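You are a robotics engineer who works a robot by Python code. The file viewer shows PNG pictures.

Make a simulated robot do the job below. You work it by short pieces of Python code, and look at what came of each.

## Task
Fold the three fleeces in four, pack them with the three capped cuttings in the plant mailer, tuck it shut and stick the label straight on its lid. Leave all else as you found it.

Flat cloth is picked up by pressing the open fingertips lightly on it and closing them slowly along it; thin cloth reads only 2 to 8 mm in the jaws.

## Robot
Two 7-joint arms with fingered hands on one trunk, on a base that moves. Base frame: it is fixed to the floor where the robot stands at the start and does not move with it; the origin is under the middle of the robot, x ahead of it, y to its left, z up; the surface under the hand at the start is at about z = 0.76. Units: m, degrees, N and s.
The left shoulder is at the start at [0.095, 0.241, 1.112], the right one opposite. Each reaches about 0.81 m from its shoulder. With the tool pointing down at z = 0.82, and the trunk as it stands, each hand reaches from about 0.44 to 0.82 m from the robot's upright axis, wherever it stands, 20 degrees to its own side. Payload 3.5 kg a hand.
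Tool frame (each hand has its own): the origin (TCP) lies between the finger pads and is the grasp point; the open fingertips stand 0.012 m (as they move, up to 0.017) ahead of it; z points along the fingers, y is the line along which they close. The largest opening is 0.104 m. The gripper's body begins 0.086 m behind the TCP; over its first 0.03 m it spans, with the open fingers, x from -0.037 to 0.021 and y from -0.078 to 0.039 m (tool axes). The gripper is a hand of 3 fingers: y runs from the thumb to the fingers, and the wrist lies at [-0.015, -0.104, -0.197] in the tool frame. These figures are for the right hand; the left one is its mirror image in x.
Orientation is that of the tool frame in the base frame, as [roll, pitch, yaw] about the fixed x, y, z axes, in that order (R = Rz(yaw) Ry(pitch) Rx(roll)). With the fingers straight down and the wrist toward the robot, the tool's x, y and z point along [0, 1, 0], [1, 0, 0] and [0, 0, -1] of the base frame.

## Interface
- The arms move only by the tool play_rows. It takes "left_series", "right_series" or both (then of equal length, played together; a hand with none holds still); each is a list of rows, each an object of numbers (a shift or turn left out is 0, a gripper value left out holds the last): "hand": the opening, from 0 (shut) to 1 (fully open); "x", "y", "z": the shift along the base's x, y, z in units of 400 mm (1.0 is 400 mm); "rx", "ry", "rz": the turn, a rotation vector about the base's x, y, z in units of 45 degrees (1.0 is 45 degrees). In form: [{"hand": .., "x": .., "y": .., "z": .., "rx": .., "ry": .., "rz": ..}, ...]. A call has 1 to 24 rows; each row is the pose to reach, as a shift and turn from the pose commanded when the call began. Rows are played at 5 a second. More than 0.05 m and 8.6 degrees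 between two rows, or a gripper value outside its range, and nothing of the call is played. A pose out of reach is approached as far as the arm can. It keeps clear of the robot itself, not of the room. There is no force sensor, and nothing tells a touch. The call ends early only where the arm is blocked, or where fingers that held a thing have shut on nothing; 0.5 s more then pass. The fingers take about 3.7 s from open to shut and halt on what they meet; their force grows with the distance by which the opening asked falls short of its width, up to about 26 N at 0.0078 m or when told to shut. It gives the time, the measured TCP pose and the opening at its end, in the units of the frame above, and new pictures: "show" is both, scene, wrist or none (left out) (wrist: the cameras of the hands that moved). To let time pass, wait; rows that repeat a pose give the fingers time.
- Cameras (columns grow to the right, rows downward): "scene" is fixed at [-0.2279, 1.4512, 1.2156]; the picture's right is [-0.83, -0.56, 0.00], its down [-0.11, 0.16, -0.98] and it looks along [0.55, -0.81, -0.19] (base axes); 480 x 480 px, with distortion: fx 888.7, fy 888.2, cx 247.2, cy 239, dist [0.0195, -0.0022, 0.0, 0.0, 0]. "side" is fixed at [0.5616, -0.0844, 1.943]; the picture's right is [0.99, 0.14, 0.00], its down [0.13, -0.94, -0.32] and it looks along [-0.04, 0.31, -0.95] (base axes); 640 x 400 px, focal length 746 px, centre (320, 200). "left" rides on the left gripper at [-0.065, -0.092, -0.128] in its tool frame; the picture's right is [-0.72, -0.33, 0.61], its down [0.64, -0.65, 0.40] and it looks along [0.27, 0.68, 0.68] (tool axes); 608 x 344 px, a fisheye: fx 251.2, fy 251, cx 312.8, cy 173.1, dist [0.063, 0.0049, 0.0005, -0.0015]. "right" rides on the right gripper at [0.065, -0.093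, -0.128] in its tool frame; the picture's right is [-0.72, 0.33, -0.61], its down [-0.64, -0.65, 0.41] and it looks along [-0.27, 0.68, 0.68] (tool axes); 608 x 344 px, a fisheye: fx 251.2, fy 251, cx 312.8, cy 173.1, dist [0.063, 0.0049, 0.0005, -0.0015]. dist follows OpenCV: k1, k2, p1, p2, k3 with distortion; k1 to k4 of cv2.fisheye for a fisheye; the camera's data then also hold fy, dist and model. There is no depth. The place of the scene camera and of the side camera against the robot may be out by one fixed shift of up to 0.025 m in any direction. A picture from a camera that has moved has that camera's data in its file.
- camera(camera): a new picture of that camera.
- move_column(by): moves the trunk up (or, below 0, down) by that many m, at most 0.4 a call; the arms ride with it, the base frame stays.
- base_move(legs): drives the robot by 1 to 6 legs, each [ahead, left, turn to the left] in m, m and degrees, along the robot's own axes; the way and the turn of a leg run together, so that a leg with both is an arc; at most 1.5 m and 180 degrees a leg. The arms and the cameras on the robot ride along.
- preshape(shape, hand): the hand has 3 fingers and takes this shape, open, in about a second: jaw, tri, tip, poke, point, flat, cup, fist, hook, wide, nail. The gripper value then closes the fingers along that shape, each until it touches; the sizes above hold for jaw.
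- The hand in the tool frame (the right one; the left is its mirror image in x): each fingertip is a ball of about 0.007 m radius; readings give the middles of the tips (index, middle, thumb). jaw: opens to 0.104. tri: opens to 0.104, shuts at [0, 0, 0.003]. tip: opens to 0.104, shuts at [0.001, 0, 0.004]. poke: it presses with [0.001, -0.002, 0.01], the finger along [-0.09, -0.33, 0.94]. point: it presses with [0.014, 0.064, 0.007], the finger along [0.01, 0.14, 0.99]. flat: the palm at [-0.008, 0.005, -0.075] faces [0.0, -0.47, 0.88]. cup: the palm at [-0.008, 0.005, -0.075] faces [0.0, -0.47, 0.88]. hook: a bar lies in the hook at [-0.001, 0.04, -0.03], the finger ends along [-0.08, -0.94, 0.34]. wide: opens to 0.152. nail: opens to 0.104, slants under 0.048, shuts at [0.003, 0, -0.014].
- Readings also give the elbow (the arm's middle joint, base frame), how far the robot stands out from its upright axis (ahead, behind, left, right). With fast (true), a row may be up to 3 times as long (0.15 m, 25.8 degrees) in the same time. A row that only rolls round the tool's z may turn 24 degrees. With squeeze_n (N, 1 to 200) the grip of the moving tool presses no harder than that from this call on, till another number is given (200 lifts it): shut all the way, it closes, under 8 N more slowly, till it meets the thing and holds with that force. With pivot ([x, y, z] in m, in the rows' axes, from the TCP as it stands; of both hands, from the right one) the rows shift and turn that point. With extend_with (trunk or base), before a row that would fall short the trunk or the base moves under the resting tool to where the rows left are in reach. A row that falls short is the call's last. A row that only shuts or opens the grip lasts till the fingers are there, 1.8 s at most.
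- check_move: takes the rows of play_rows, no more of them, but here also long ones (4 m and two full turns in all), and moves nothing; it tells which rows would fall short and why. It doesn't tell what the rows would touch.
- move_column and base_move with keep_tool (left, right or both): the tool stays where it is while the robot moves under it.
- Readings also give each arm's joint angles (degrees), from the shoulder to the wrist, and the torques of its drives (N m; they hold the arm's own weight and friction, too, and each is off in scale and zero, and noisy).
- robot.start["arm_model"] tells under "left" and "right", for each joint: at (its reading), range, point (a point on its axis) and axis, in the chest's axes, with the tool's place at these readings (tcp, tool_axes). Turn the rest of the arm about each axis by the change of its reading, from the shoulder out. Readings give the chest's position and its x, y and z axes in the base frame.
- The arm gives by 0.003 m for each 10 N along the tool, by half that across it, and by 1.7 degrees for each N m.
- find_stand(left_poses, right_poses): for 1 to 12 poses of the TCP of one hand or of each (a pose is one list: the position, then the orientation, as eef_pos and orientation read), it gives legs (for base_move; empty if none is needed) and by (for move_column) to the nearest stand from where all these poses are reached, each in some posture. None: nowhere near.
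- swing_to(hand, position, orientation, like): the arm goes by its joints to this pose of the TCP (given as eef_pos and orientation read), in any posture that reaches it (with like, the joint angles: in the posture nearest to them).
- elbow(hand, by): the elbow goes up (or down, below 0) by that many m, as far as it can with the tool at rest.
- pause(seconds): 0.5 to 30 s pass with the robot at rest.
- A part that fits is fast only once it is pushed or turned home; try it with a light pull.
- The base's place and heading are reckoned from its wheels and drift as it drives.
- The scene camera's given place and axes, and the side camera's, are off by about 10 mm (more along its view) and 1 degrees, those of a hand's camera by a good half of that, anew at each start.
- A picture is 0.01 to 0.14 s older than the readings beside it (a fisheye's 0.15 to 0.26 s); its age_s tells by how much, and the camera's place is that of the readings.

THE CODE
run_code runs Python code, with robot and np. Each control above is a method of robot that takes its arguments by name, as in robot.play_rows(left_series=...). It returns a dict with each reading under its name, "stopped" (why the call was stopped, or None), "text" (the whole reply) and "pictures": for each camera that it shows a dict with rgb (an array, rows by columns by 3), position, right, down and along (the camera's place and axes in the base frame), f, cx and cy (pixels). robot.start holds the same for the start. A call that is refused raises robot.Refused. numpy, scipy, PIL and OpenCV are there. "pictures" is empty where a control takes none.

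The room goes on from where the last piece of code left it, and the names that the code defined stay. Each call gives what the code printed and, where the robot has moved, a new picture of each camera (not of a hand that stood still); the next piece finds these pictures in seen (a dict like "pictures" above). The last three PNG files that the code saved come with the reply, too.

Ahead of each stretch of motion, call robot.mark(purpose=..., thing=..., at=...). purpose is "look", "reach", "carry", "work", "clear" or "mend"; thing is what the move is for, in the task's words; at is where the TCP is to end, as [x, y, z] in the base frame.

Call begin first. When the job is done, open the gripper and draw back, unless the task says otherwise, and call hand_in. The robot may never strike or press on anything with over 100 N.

Request:
begin()

```text
The code runs in /workdir/runs/start0.
time_s: 0.0
left_eef_pos: [0.3993, 0.4029, 0.9275]
left_orientation: [-180.0, 0.0, 90.0]
left_width: 0.1036
left_shape: jaw
left_fingertips: [[-0.0065, 0.0579, 0.0028], [0.0113, 0.0588, 0.0033], [-0.0006, -0.0581, 0.0025]]
left_joint angles: [6.1, 51.5, 34.7, 136.8, 60.7, -99.9, 19.5]
left_joint torques: [4.58, 8.08, 3.7, 1.75, -0.17, 0.56, 0.05]
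left_elbow: [0.1, 0.487, 0.936]
right_eef_pos: [0.4726, 0.0186, 0.9623]
right_orientation: [-180.0, 0.0, 90.0]
right_width: 0.1036
right_shape: jaw
right_fingertips: [[0.0054, 0.0576, 0.0029], [-0.0117, 0.0593, 0.0044], [-0.0002, -0.0594, 0.0025]]
right_joint angles: [109.4, 12.0, -87.7, 112.9, -118.5, 97.2, -81.6]
right_joint torques: [11.73, 0.32, 6.09, -0.48, -0.45, -0.06, 0.06]
right_elbow: [0.394, -0.275, 1.152]
trunk travel left (down, up): [-0.211, 0.544]
robot x, y, heading: [-0.003, 0.0009, -0.2]
stands out: [0.55, 0.24, 0.56, 0.33]
chest position: [0.0757, -0.0, 1.1166]
chest axes: [[0.9777, 0.0, -0.2102], [0.0, 1.0, 0.0], [0.2102, 0.0, 0.9777]]
at 0 s; pictures: scene, right, left, side
```

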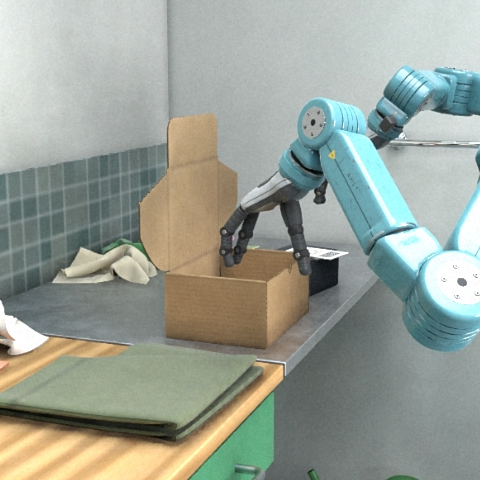

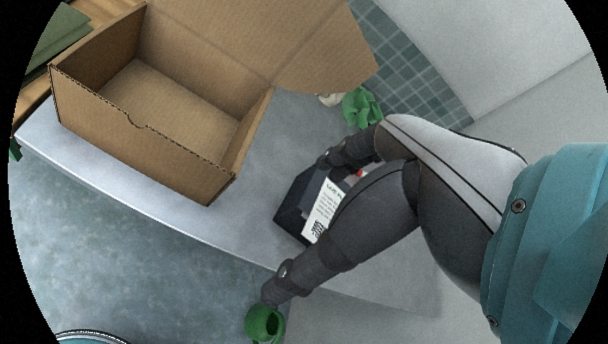

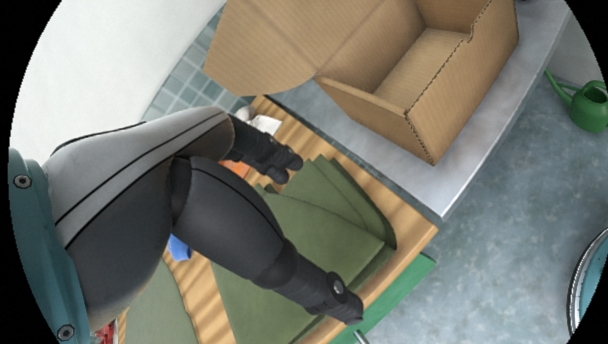

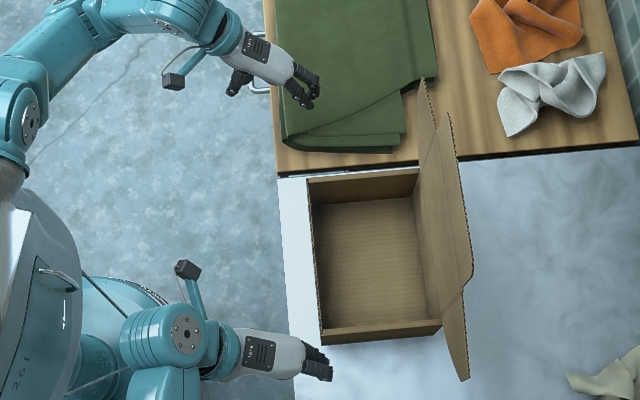

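```python
import cv2, os, json
from PIL import Image
print(os.getcwd())
print(robot.start.keys())
for k,p in robot.start['pictures'].items():
    print(k,{kk:(vv if kk!='rgb' else vv.shape) for kk,vv in p.items()})
print(robot.start['arm_model'])
def save(img,name,s=2,box=None):
    if box is not None:
        img=img[box[1]:box[3],box[0]:box[2]]
    im=cv2.resize(img,None,fx=s,fy=s,interpolation=cv2.INTER_CUBIC)
    Image.fromarray(im).save(name)
P0=robot.start['pictures']
save(P0['scene']['rgb'],'scene.png',2.5)
save(P0['side']['rgb'],'side.png',2.5)
save(P0['right']['rgb'],'right.png',2.5)
save(P0['left']['rgb'],'left.png',2.5)
```

```text
/workdir/runs/start0
dict_keys(['stopped', 'text', 'time_s', 'left_eef_pos', 'left_orientation', 'left_width', 'left_shape', 'left_fingertips', 'left_joint angles', 'left_joint torques', 'left_elbow', 'right_eef_pos', 'right_orientation', 'right_width', 'right_shape', 'right_fingertips', 'right_joint angles', 'right_joint torques', 'right_elbow', 'trunk travel left (down, up)', 'robot x, y, heading', 'stands out', 'chest position', 'chest axes', 'pictures', 'arm_model'])
scene {'position': array([-0.2279,  1.4512,  1.2156]), 'right': array([-0.8286, -0.5599,  0.    ]), 'down': array([-0.107 ,  0.1584, -0.9816]), 'along': array([ 0.5495, -0.8133, -0.1912]), 'f': 888.7, 'cx': 247.2, 'cy': 239.0, 'fy': 888.2, 'dist': array([ 0.0195, -0.0022,  0.    ,  0.    ,  0.    ]), 'model': 'radial', 'age_s': 0.018, 'rgb': (480, 480, 3)}
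right {'position': array([0.3812, 0.0828, 1.091 ]), 'right': array([ 0.3261, -0.7196,  0.6131]), 'down': array([-0.6523, -0.6407, -0.405 ]), 'along': array([ 0.6842, -0.2679, -0.6783]), 'f': 251.2, 'cx': 312.8, 'cy': 173.1, 'fy': 251.0, 'dist': array([ 0.063 ,  0.0049,  0.0005, -0.0015]), 'model': 'fisheye', 'age_s': 0.212, 'rgb': (344, 608, 3)}
left {'position': array([0.307 , 0.3382, 1.0569]), 'right': array([-0.3271, -0.7194, -0.6127]), 'down': array([-0.6528,  0.6408, -0.4039]), 'along': array([ 0.6832,  0.2679, -0.6793]), 'f': 251.2, 'cx': 312.8, 'cy': 173.1, 'fy': 251.0, 'dist': array([ 0.063 ,  0.0049,  0.0005, -0.0015]), 'model': 'fisheye', 'age_s': 0.213, 'rgb': (344, 608, 3)}
side {'position': array([ 0.5616, -0.0844,  1.943 ]), 'right': array([0.9901, 0.1406, 0.    ]), 'down': array([ 0.1333, -0.9387, -0.3179]), 'along': array([-0.0447,  0.3147, -0.9481]), 'f': 746.4, 'cx': 320.0, 'cy': 200.0, 'age_s': 0.025, 'rgb': (400, 640, 3)}
{'left': {'at': [6.1, 51.49, 34.71, 136.84, 60.7, -99.88, 19.48], 'range': [[-66.0, 170.0], [-23.0, 147.0], [-147.0, 147.0], [2.0, 144.0], [-164.0, 164.0], [-115.0, 115.0], [-172.0, 172.0]], 'point': [[0.02, 0.1735, 0.0], [0.02, 0.2405, 0.0], [0.026, 0.3113, -0.056], [0.0621, 0.4867, -0.1715], [0.1222, 0.4803, -0.1], [0.2127, 0.4181, 0.0542], [0.2543, 0.4181, 0.0182]], 'axis': [[0.0, -1.0, 0.0], [0.9943, 0.0, 0.1063], [-0.0662, -0.7825, 0.6191], [0.6346, -0.5119, -0.5791], [-0.4785, 0.3282, -0.8145], [-0.2187, -0.9428, -0.2514], [-0.7557, 0.0007, 0.6549]], 'slides': [False, False, False, False, False, False, False], 'tcp': [0.3562, 0.4029, -0.1168], 'tool_axes': [[0.0004, 1.0, -0.0006], [0.9778, -0.0002, 0.2094], [0.2094, -0.0006, -0.9778]]}, 'right': {'at': [109.45, 12.02, -87.67, 112.9, -118.5, 97.22, -81.56], 'range': [[-66.0, 170.0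], [-23.0, 147.0], [-147.0, 147.0], [2.0, 144.0], [-164.0, 164.0], [-115.0, 115.0], [-172.0, 172.0]], 'point': [[0.02, -0.1735, 0.0], [0.02, -0.2405, 0.0], [0.1035, -0.2594, 0.0295], [0.3034, -0.2752, 0.1013], [0.3129, -0.1824, 0.1087], [0.2768, 0.0034, 0.1034], [0.3184, 0.0034, 0.0675]], 'axis': [[0.0, -1.0, 0.0], [0.3329, 0.0, -0.943], [0.9223, -0.2082, 0.3256], [-0.3406, -0.0398, 0.9394], [-0.1907, 0.9813, -0.0276], [-0.6466, -0.1467, -0.7486], [0.7567, 0.0005, -0.6537]], 'slides': [False, False, False, False, False, False, False], 'tcp': [0.4205, 0.0186, -0.0673], 'tool_axes': [[-0.0003, 1.0, 0.0004], [0.9775, 0.0002, 0.2109], [0.2109, 0.0005, -0.9775]]}}
at 0 s; pictures: side.png, right.png, left.png
```

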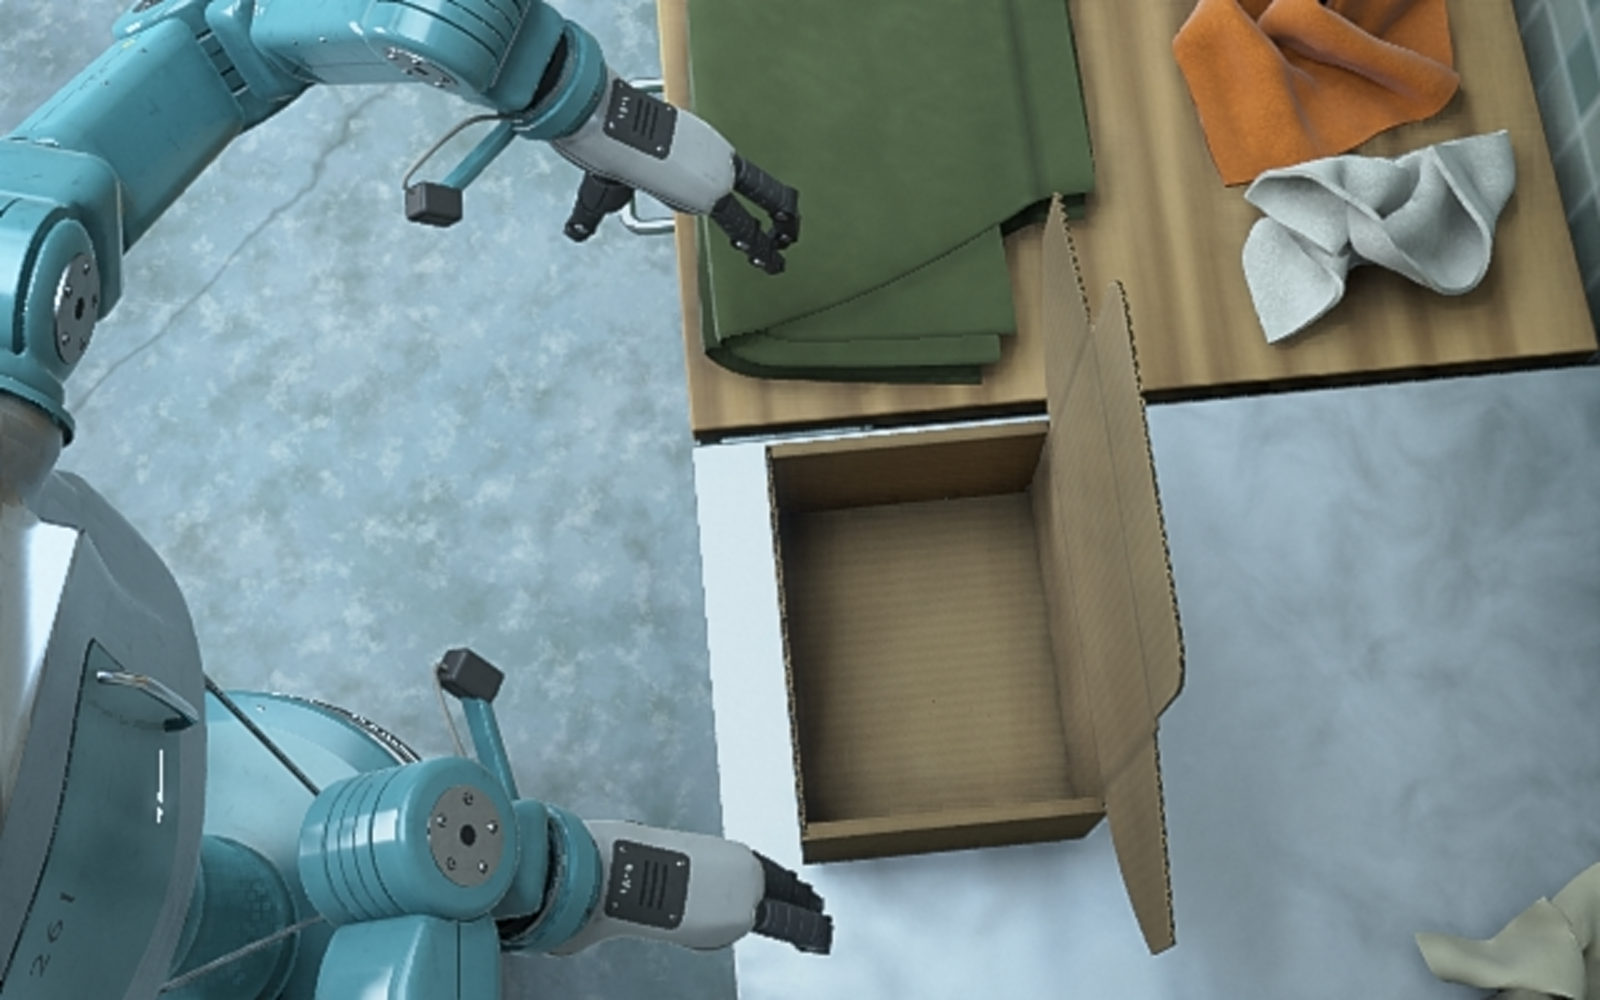

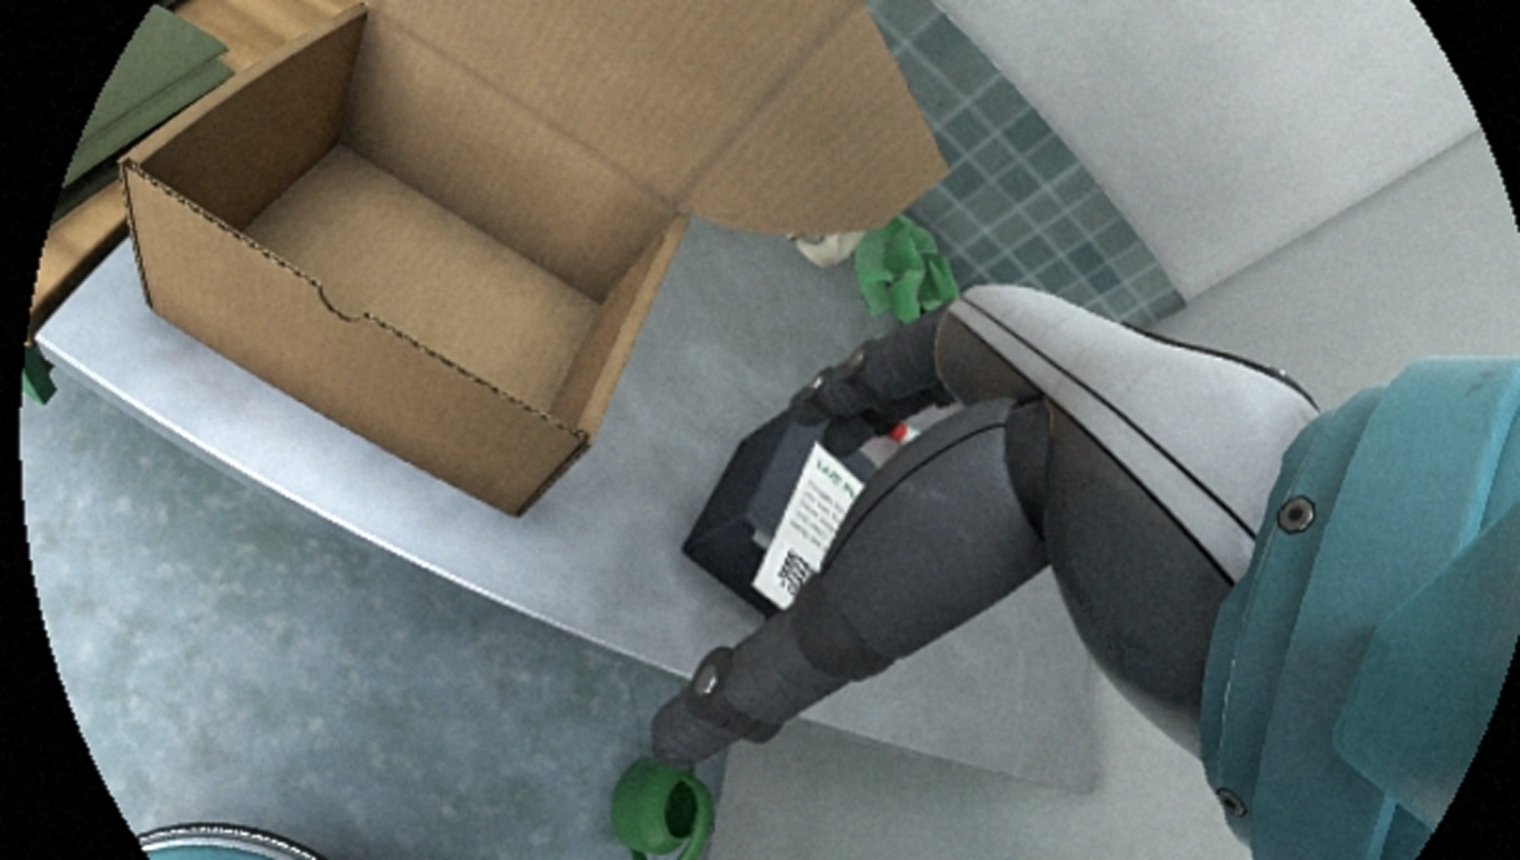

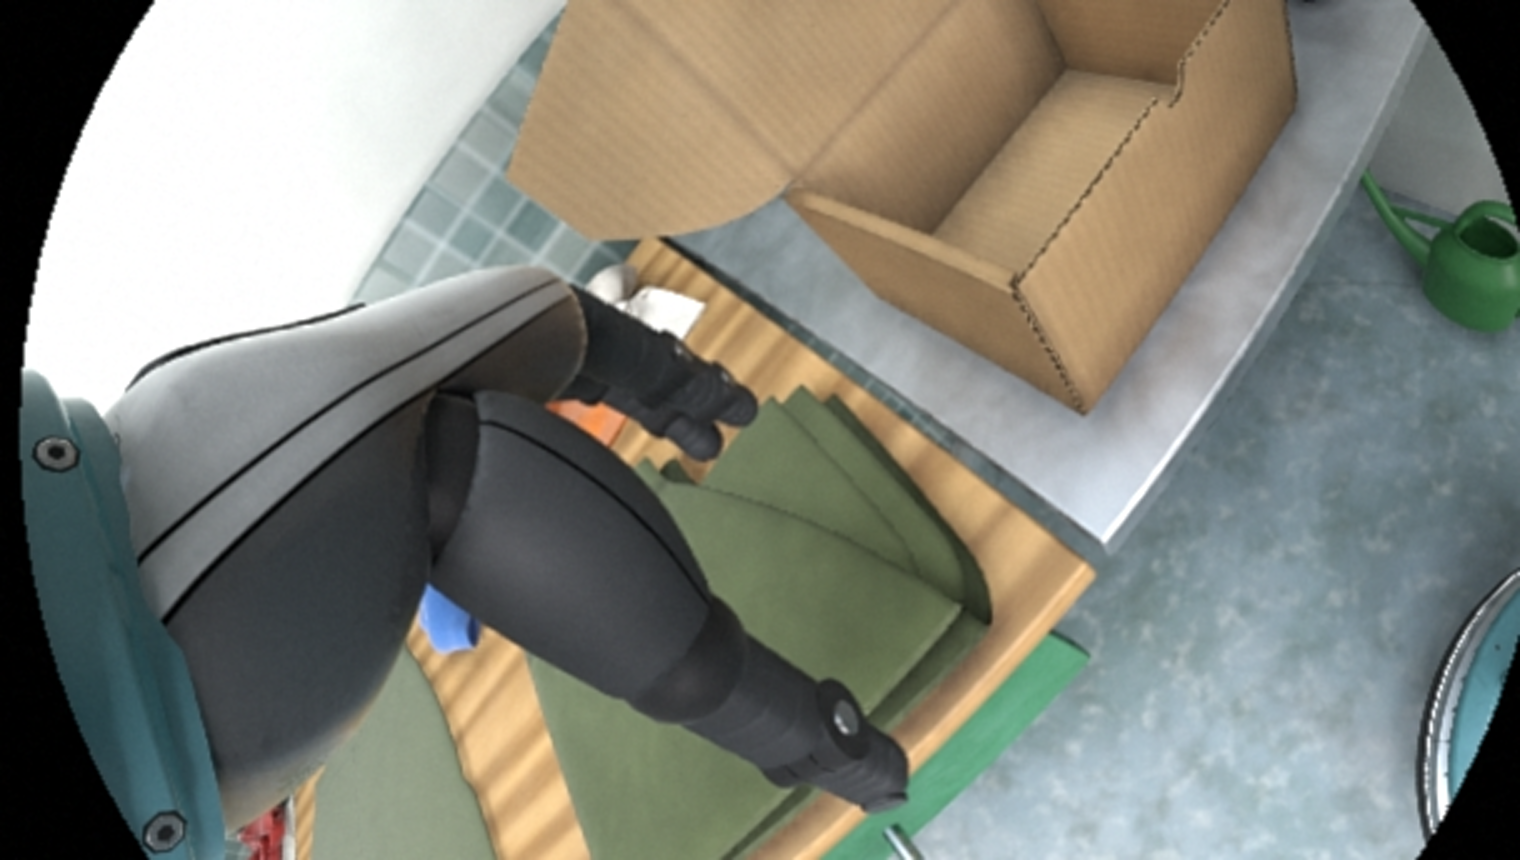

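View /workdir/runs/start0/scene.png

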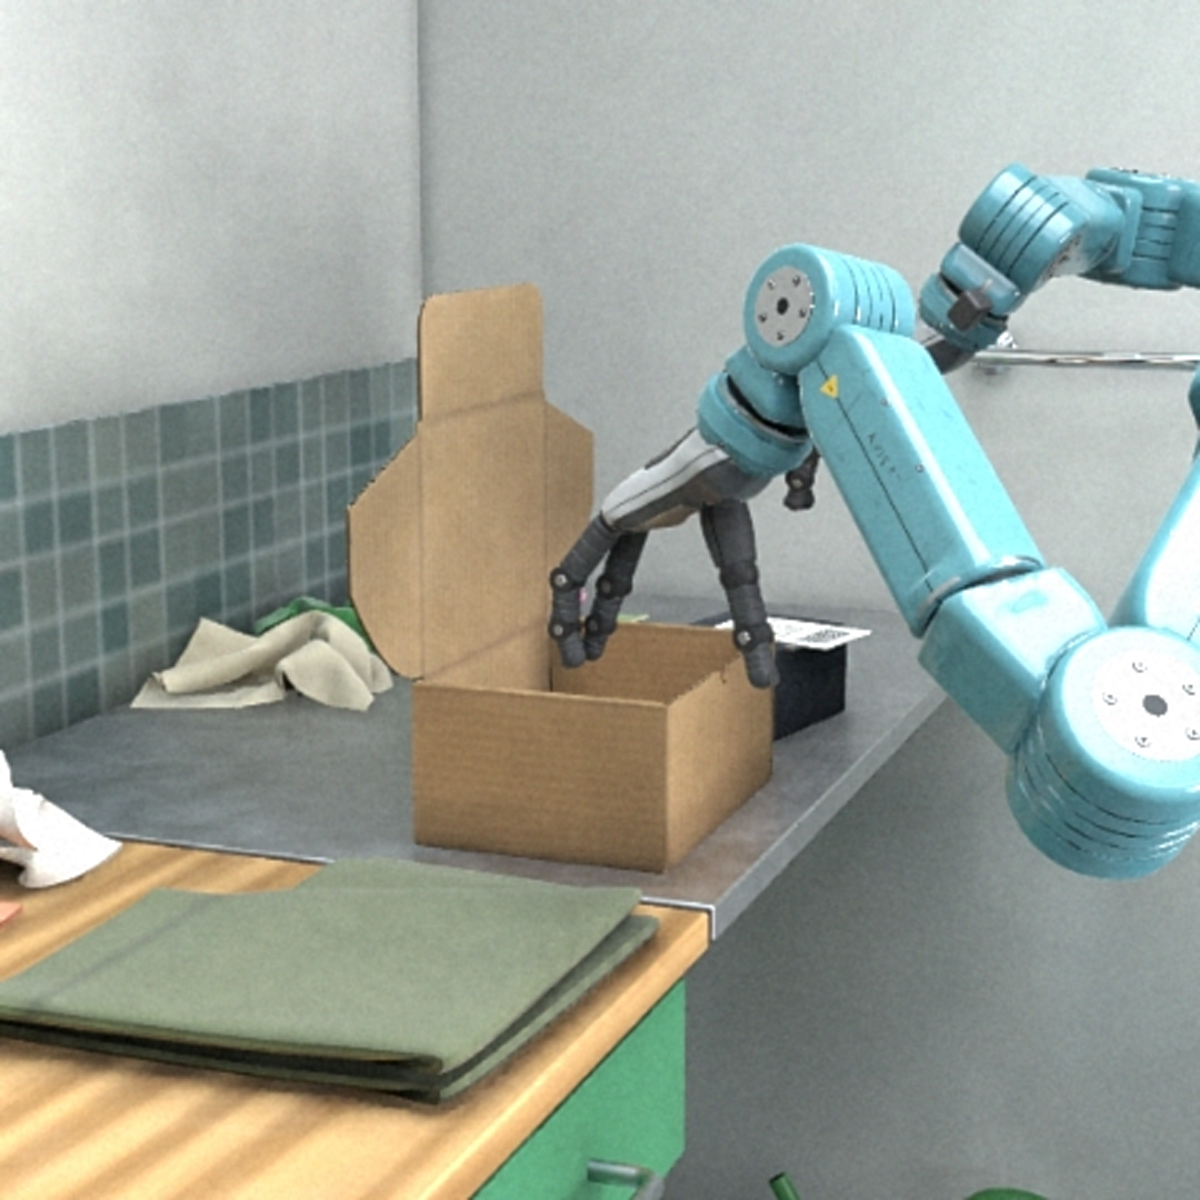

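```python
from scipy.spatial.transform import Rotation as Rot
def ray(p,u,v):
    f=p['f']; fy=p.get('fy',f)
    K=np.array([[f,0,p['cx']],[0,fy,p['cy']],[0,0,1.]])
    pt=np.array([[[u,v]]],float)
    if p.get('model')=='fisheye':
        xd=(u-p['cx'])/f; yd=(v-p['cy'])/fy
        td=np.hypot(xd,yd); k=p['dist']; t=td
        for _ in range(20):
            g=t*(1+k[0]*t**2+k[1]*t**4+k[2]*t**6+k[3]*t**8)-td
            dg=1+3*k[0]*t**2+5*k[1]*t**4+7*k[2]*t**6+9*k[3]*t**8
            t-=g/dg
        s=np.sin(t)/max(td,1e-9)
        c=np.array([xd*s,yd*s,np.cos(t)])
    elif 'dist' in p:
        q=cv2.undistortPoints(pt,K,np.array(p['dist']))[0,0]; c=np.array([q[0],q[1],1])
    else:
        c=np.array([(u-p['cx'])/f,(v-p['cy'])/fy,1])
    d=c[0]*p['right']+c[1]*p['down']+c[2]*p['along']
    return np.array(p['position']),d/np.linalg.norm(d)
def proj(p,X):
    X=np.asarray(X,float); d=X-p['position']
    x=d@p['right']; y=d@p['down']; z=d@p['along']
    f=p['f']; fy=p.get('fy',f)
    if p.get('model')=='fisheye':
        r=np.hypot(x,y); t=np.arctan2(r,z); k=p['dist']
        td=t*(1+k[0]*t**2+k[1]*t**4+k[2]*t**6+k[3]*t**8)
        s=td/np.maximum(r,1e-9)
        return np.stack([p['cx']+f*x*s,p['cy']+fy*y*s],-1)
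    a=x/z;b=y/z
    if 'dist' in p:
        r2=a*a+b*b;k=p['dist'];s=1+k[0]*r2+k[1]*r2*r2;a=a*s;b=b*s
    return np.stack([p['cx']+f*a,p['cy']+fy*b],-1)
def onz(p,u,v,z):
    o,d=ray(p,u,v); return o+d*(z-o[2])/d[2]
def tri(*obs):
    A=np.zeros((3,3));b=np.zeros(3);rs=[]
    for p,u,v in obs:
        o,d=ray(p,u,v);M=np.eye(3)-np.outer(d,d);A+=M;b+=M@o;rs.append((o,M))
    X=np.linalg.solve(A,b)
    return X,[round(float(np.linalg.norm(M@(X-o))),4) for o,M in rs]
def ortho(p,x0,x1,y0,y1,z,res=0.001,grid=0.05):
    # picture up = +x, picture left = +y
    xs=np.arange(x1,x0,-res); ys=np.arange(y1,y0,-res)
    XX,YY=np.meshgrid(xs,ys,indexing='ij')
    uv=proj(p,np.stack([XX,YY,np.full_like(XX,z)],-1)).astype(np.float32)
    im=cv2.remap(p['rgb'],uv[...,0],uv[...,1],cv2.INTER_CUBIC)
    im=np.ascontiguousarray(im)
    if grid:
        ov=im.copy()
        for x in np.arange(np.ceil(x0/grid)*grid,x1,grid):
            r=int(round((x1-x)/res)); cv2.line(ov,(0,r),(im.shape[1],r),(255,255,0),1); cv2.putText(im,'%.2f'%x,(2,r-2),0,0.45,(255,0,0),1);cv2.putText(ov,'%.2f'%x,(2,r-2),0,0.45,(255,0,0),1)
        for y in np.arange(np.ceil(y0/grid)*grid,y1,grid):
            c=int(round((y1-y)/res)); cv2.line(ov,(c,0),(c,im.shape[0]),(255,255,0),1); cv2.putText(im,'%.2f'%y,(c+2,12),0,0.45,(255,0,0),1);cv2.putText(ov,'%.2f'%y,(c+2,12),0,0.45,(255,0,0),1)
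        im=cv2.addWeighted(im,0.7,ov,0.3,0)
    return im
np.set_printoptions(precision=4,suppress=True)
def s(p,u,v,k=2.5): return (p,(u+0.5)/k-0.5,(v+0.5)/k-0.5)
R_,L_,S_,C_=P0['right'],P0['left'],P0['side'],P0['scene']
print('FL top',tri(s(R_,122,160),s(L_,1015,287)),tri(s(R_,122,160),s(L_,1015,287),s(S_,767,447),s(C_,667,706)))
print('FL bot',tri(s(R_,150,305),s(L_,1085,413)),tri(s(R_,150,305),s(L_,1085,413),s(C_,665,872)))
print('FR bot',tri(s(R_,518,517),s(L_,1296,105)),tri(s(R_,518,517),s(L_,1296,105),s(C_,772,778)))
print('FR top',tri(s(R_,588,437),s(S_,803,838)))
print('BL top',tri(s(R_,365,3),s(L_,785,195)),tri(s(S_,1048,420),s(C_,413,682)))
print('BR top',tri(s(R_,688,214),s(S_,1103,810)))
Image.fromarray(ortho(L_,0.2,1.0,0.2,1.4,0.76)).save('a.png')
Image.fromarray(ortho(R_,0.2,1.1,-0.8,0.4,0.76)).save('b.png')
Image.fromarray(ortho(S_,0.2,1.1,-0.1,0.7,0.76)).save('c.png')
```

```text
FL top (array([0.4752, 0.2985, 0.8655]), [0.0006, 0.0006]) (array([0.4861, 0.3036, 0.8696]), [0.0116, 0.0129, 0.0005, 0.0248])
FL bot (array([0.4742, 0.3008, 0.757 ]), [0.0023, 0.0023]) (array([0.4841, 0.3052, 0.7636]), [0.0104, 0.015, 0.0253])
FR bot (array([0.5241, 0.07  , 0.7639]), [0.0021, 0.0021]) (array([0.5363, 0.075 , 0.7668]), [0.0112, 0.0155, 0.0267])
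FR top (array([0.5402, 0.0723, 0.8502]), [0.0012, 0.0012])
BL top (array([0.6498, 0.3418, 0.8637]), [0.0027, 0.0027]) (array([0.6637, 0.3492, 0.8811]), [0.0129, 0.0129])
BR top (array([0.7116, 0.1131, 0.8531]), [0.0006, 0.0006])
at 0 s; pictures: a.png, b.png, c.png
```

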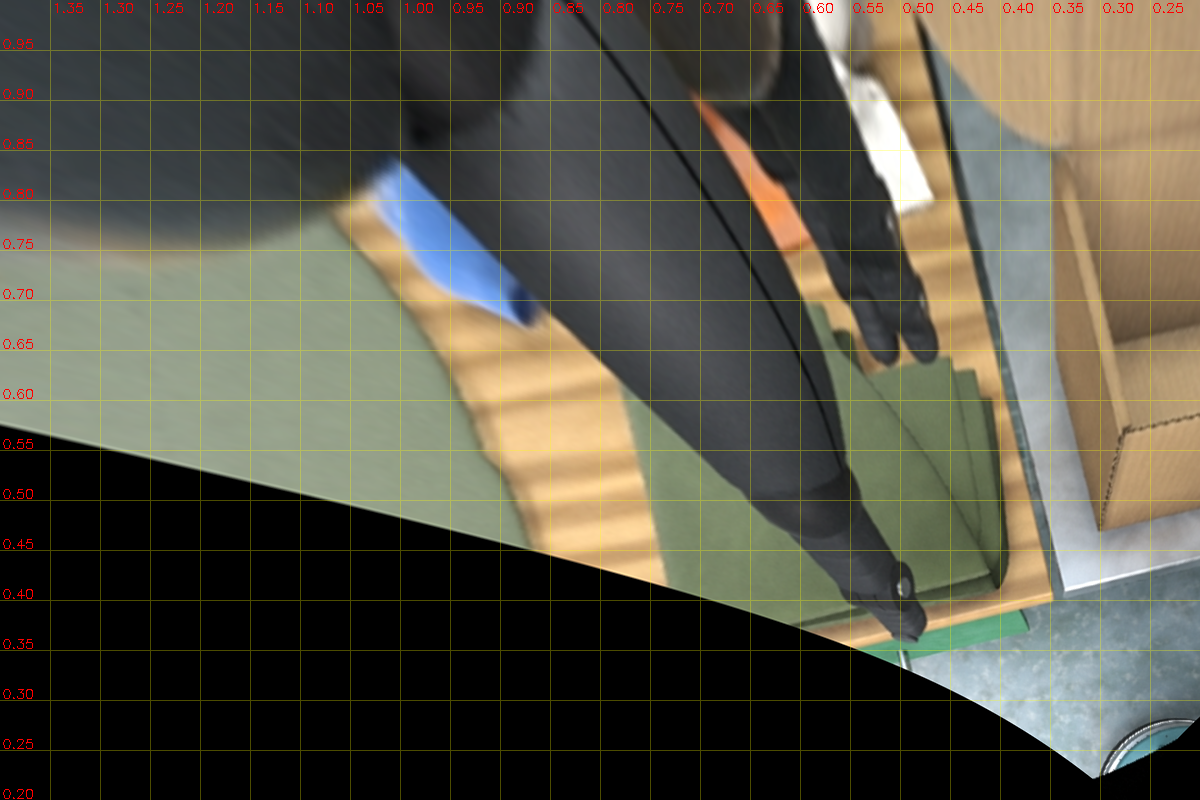

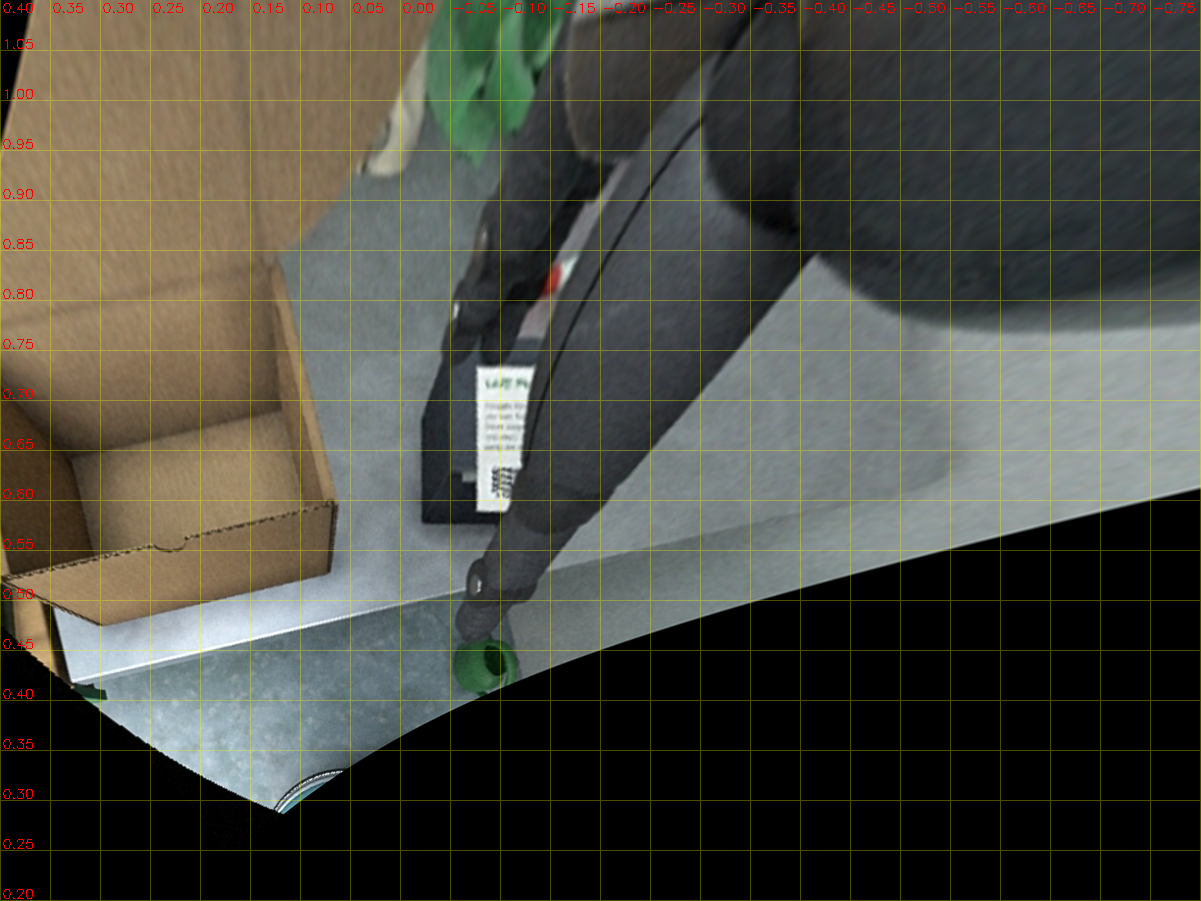

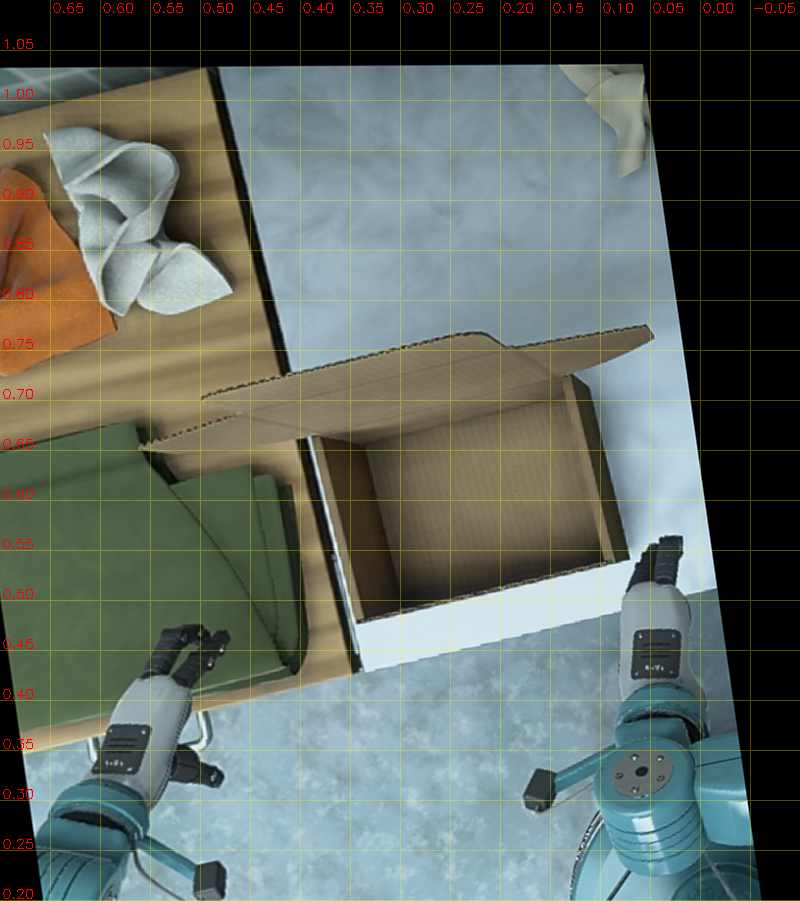

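```python
def gam(im,g=0.7): return (255*(im/255.)**g).astype(np.uint8)
save(gam(C_['rgb']),'a.png',5,(0,320,300,480))
save(gam(S_['rgb']),'b.png',6,(260,0,470,180))
save(gam(C_['rgb']),'c.png',8,(210,215,370,310))
```

```text
at 0 s; pictures: a.png, b.png, c.png
```

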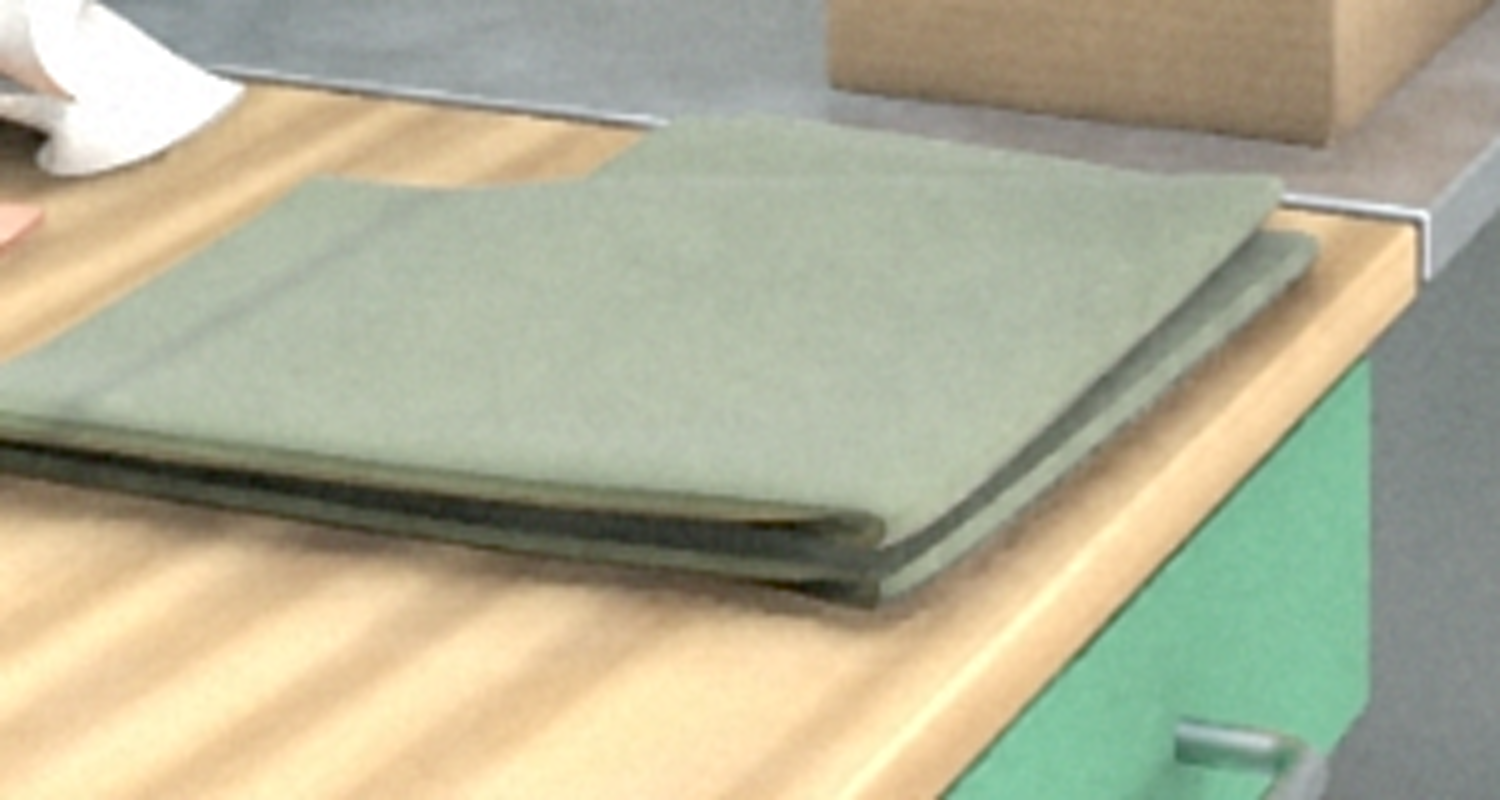

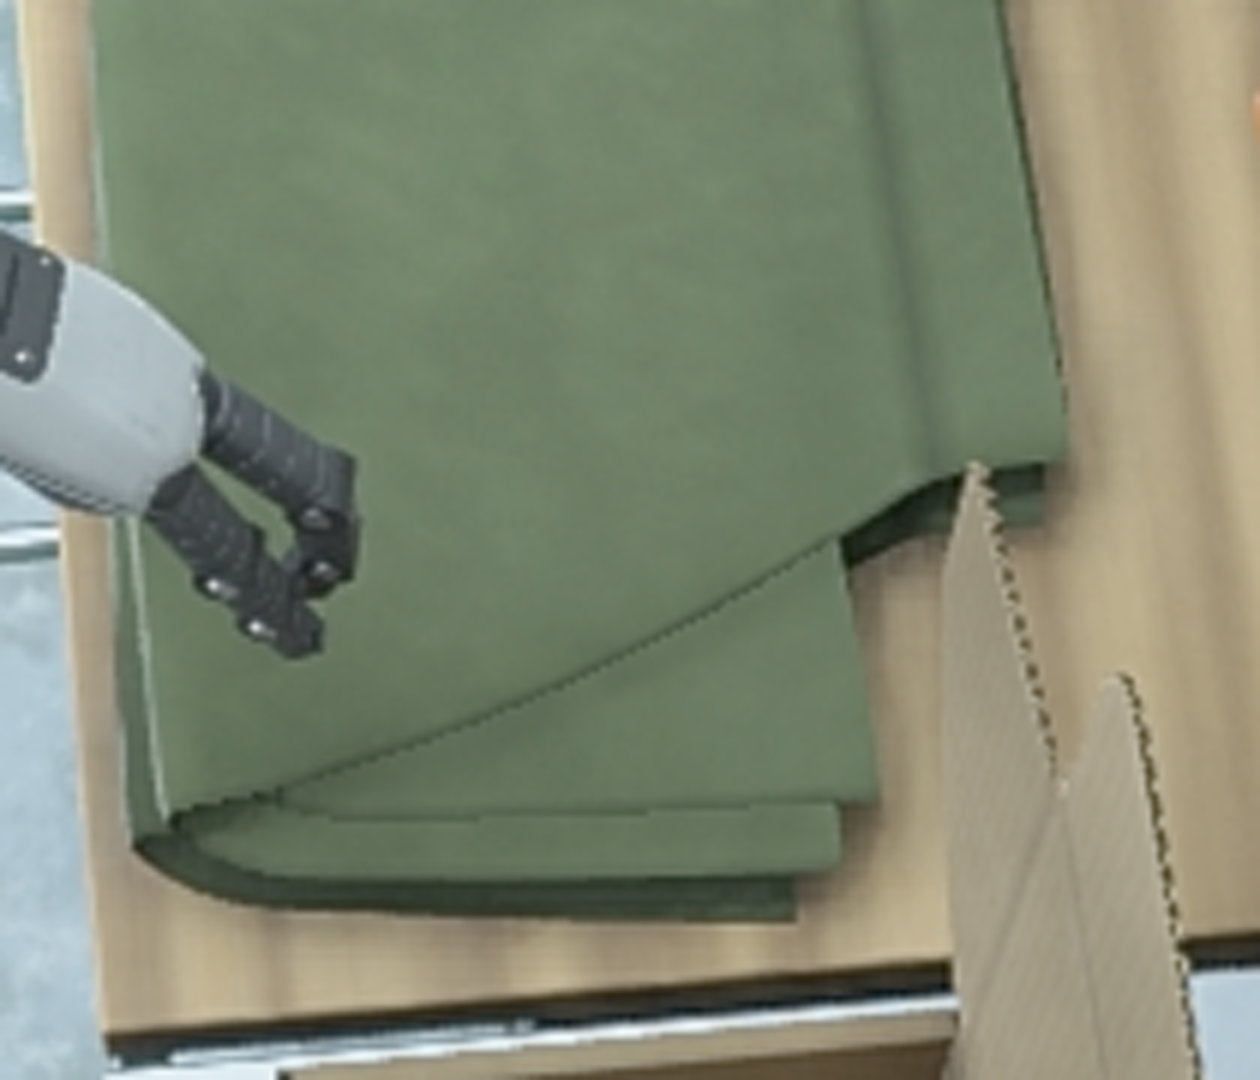

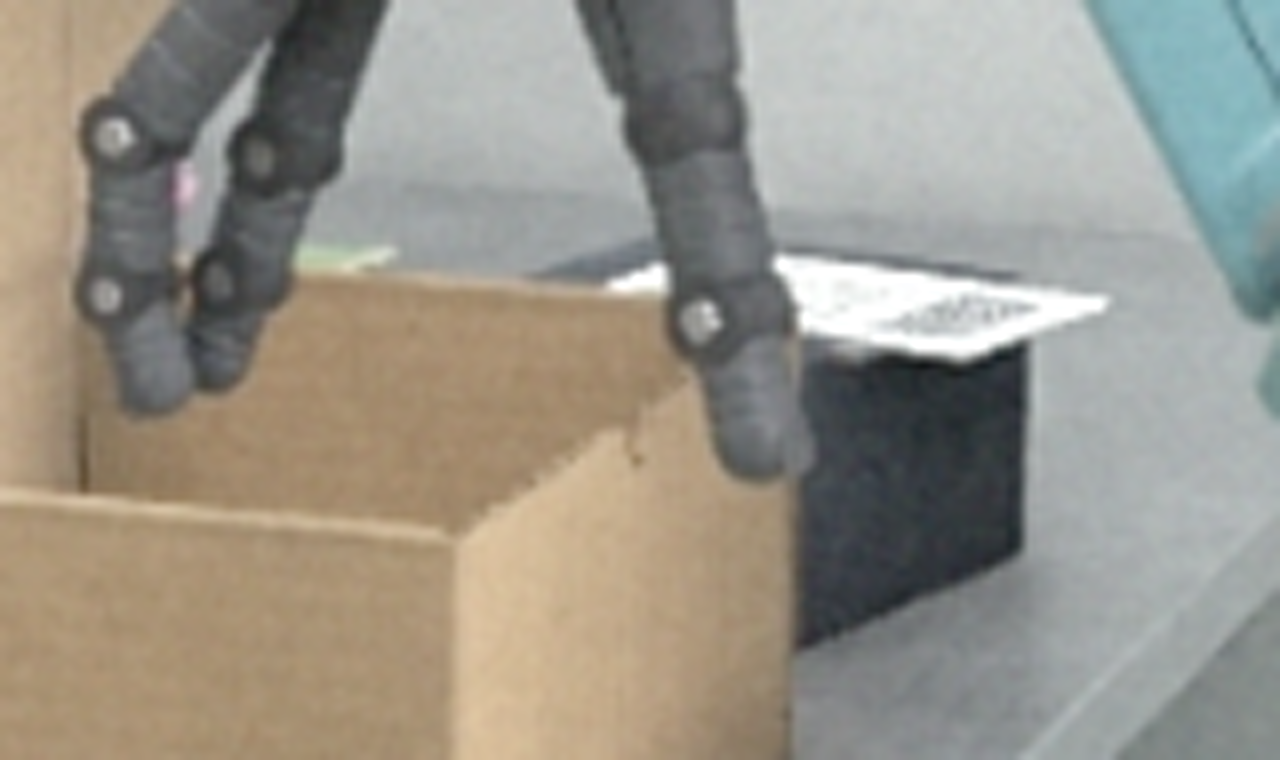

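```python
from scipy.spatial.transform import Slerp
ST={'last':robot.start}
def RE(o): return Rot.from_euler('xyz',o,degrees=True)
CMD={h:[np.array(robot.start[h+'_eef_pos'],float),RE(robot.start[h+'_orientation'])] for h in('left','right')}
def sync(r,hands=('left','right')):
    for h in hands: CMD[h]=[np.array(r[h+'_eef_pos'],float),RE(r[h+'_orientation'])]
def Rz(a): return Rot.from_euler('z',a,degrees=True)
DOWN=RE([180,0,90])
def mkrow(h,p,R,g=None):
    d=(np.asarray(p)-CMD[h][0])/0.4; rv=(R*CMD[h][1].inv()).as_rotvec(degrees=True)/45
    r=dict(x=float(d[0]),y=float(d[1]),z=float(d[2]),rx=float(rv[0]),ry=float(rv[1]),rz=float(rv[2]))
    if g is not None: r['hand']=float(np.clip(g,0,1))
    return r
def seg(p0,R0,p1,R1,n=None,v=0.04,w=7.0,g0=None,g1=None,ease=True):
    p0=np.asarray(p0,float);p1=np.asarray(p1,float)
    ang=(R1*R0.inv()).magnitude()*180/np.pi
    k=1.25 if ease else 1
    if n is None: n=max(1,int(np.ceil(k*max(np.linalg.norm(p1-p0)/v,ang/w))))
    rv=(R1*R0.inv()).as_rotvec(); out=[]
    for i in range(1,n+1):
        t=i/n
        if ease: t=0.5*t+0.5*t*t*(3-2*t)
        g=None if g1 is None else (g1 if g0 is None else g0+(g1-g0)*t)
        out.append((p0+(p1-p0)*t,Rot.from_rotvec(rv*t)*R0,g))
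    return out
def brief(r):
    print('t',r['time_s'],'stopped',r['stopped'],'base',r['robot x, y, heading'],'chest',r['chest position'])
    for h in('left','right'):
        print(' ',h,r[h+'_eef_pos'],r[h+'_orientation'],'w',r[h+'_width'],'q',r[h+'_joint angles'],'elb',r[h+'_elbow'])
def play(left=None,right=None,show='both',quiet=False,**kw):
    ser={h:list(x) for h,x in(('left',left),('right',right)) if x}
    n=max(len(x) for x in ser.values())
    for h in ser: ser[h]+= [ser[h][-1]]*(n-len(ser[h]))
    nch=int(np.ceil(n/24)); L=int(np.ceil(n/nch))
    for i in range(0,n,L):
        a={h+'_series':[mkrow(h,*q) for q in x[i:i+L]] for h,x in ser.items()}
        r=robot.play_rows(show=show if i+L>=n else 'none',**a,**kw)
        ST['last']=r
        if r['stopped']:
            print('STOPPED',r['text'][:600]); sync(r,ser.keys()); break
        for h,x in ser.items():
            q=x[min(i+L,n)-1]; CMD[h]=[np.array(q[0],float),q[1]]
    if not quiet: brief(r)
    return r
def check(left=None,right=None):
    a={h+'_series':[mkrow(h,*q) for q in x] for h,x in(('left',left),('right',right)) if x}
    r=robot.check_move(**a); return r['text']
Lp=seg(*CMD['left'],[0.30,0.68,1.03],Rz(60)*DOWN)
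Rp=seg(*CMD['right'],[0.50,-0.30,1.02],Rz(-5)*DOWN,n=len(Lp))
print(len(Lp)); print(check(Lp,Rp))
```

```text
11
every row is in reach
left fingertips at the last pose, as now bent (base frame): [[0.334, 0.727, 1.027], [0.32, 0.737, 1.026], [0.271, 0.629, 1.028]]
right fingertips at the last pose, as now bent (base frame): [[0.558, -0.299, 1.017], [0.558, -0.316, 1.016], [0.441, -0.295, 1.018]]
at 0 s; pictures: scene, side
```

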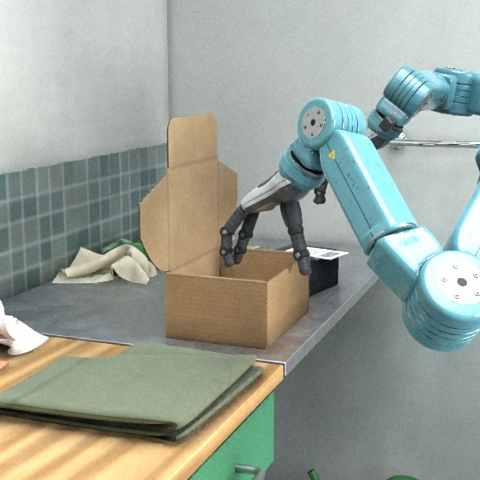

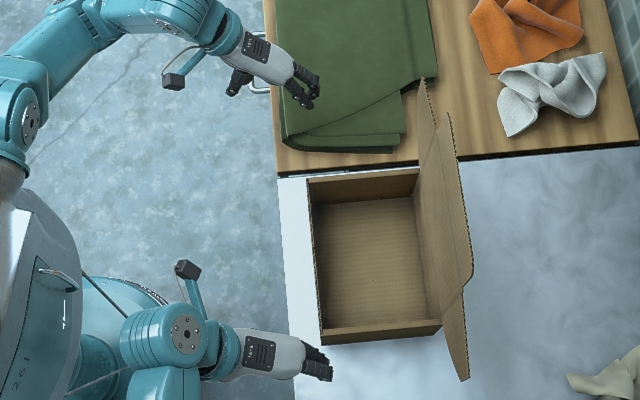

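```python
Lp=seg(*CMD['left'],[0.30,0.68,1.03],Rz(60)*DOWN)
Rp=seg(*CMD['right'],[0.50,-0.20,1.03],Rz(-20)*DOWN,n=len(Lp))
robot.mark(purpose='look',thing='fleeces and capped cuttings',at=[0.30,0.68,1.03])
r=play(Lp,Rp)
P1=r['pictures']
save(P1['left']['rgb'],'a.png',2.5);save(P1['right']['rgb'],'b.png',2.5)
```

```text
t 2.8 stopped None base [-0.003, 0.0009, -0.2] chest [0.0757, 0.0001, 1.1166]
  left [0.3004, 0.6799, 1.0299] [-179.8, 0.2, 149.8] w 0.1036 q [-15.7, 66.1, 76.9, 104.6, 47.4, -109.0, 30.8] elb [0.056, 0.528, 1.024]
  right [0.5005, -0.2002, 1.0301] [179.9, -0.1, 69.9] w 0.1036 q [115.4, 46.7, -81.2, 122.9, -109.9, 103.2, -89.3] elb [0.316, -0.44, 1.169]
at 3 s; pictures: scene, right, left, side, a.png, b.png
```

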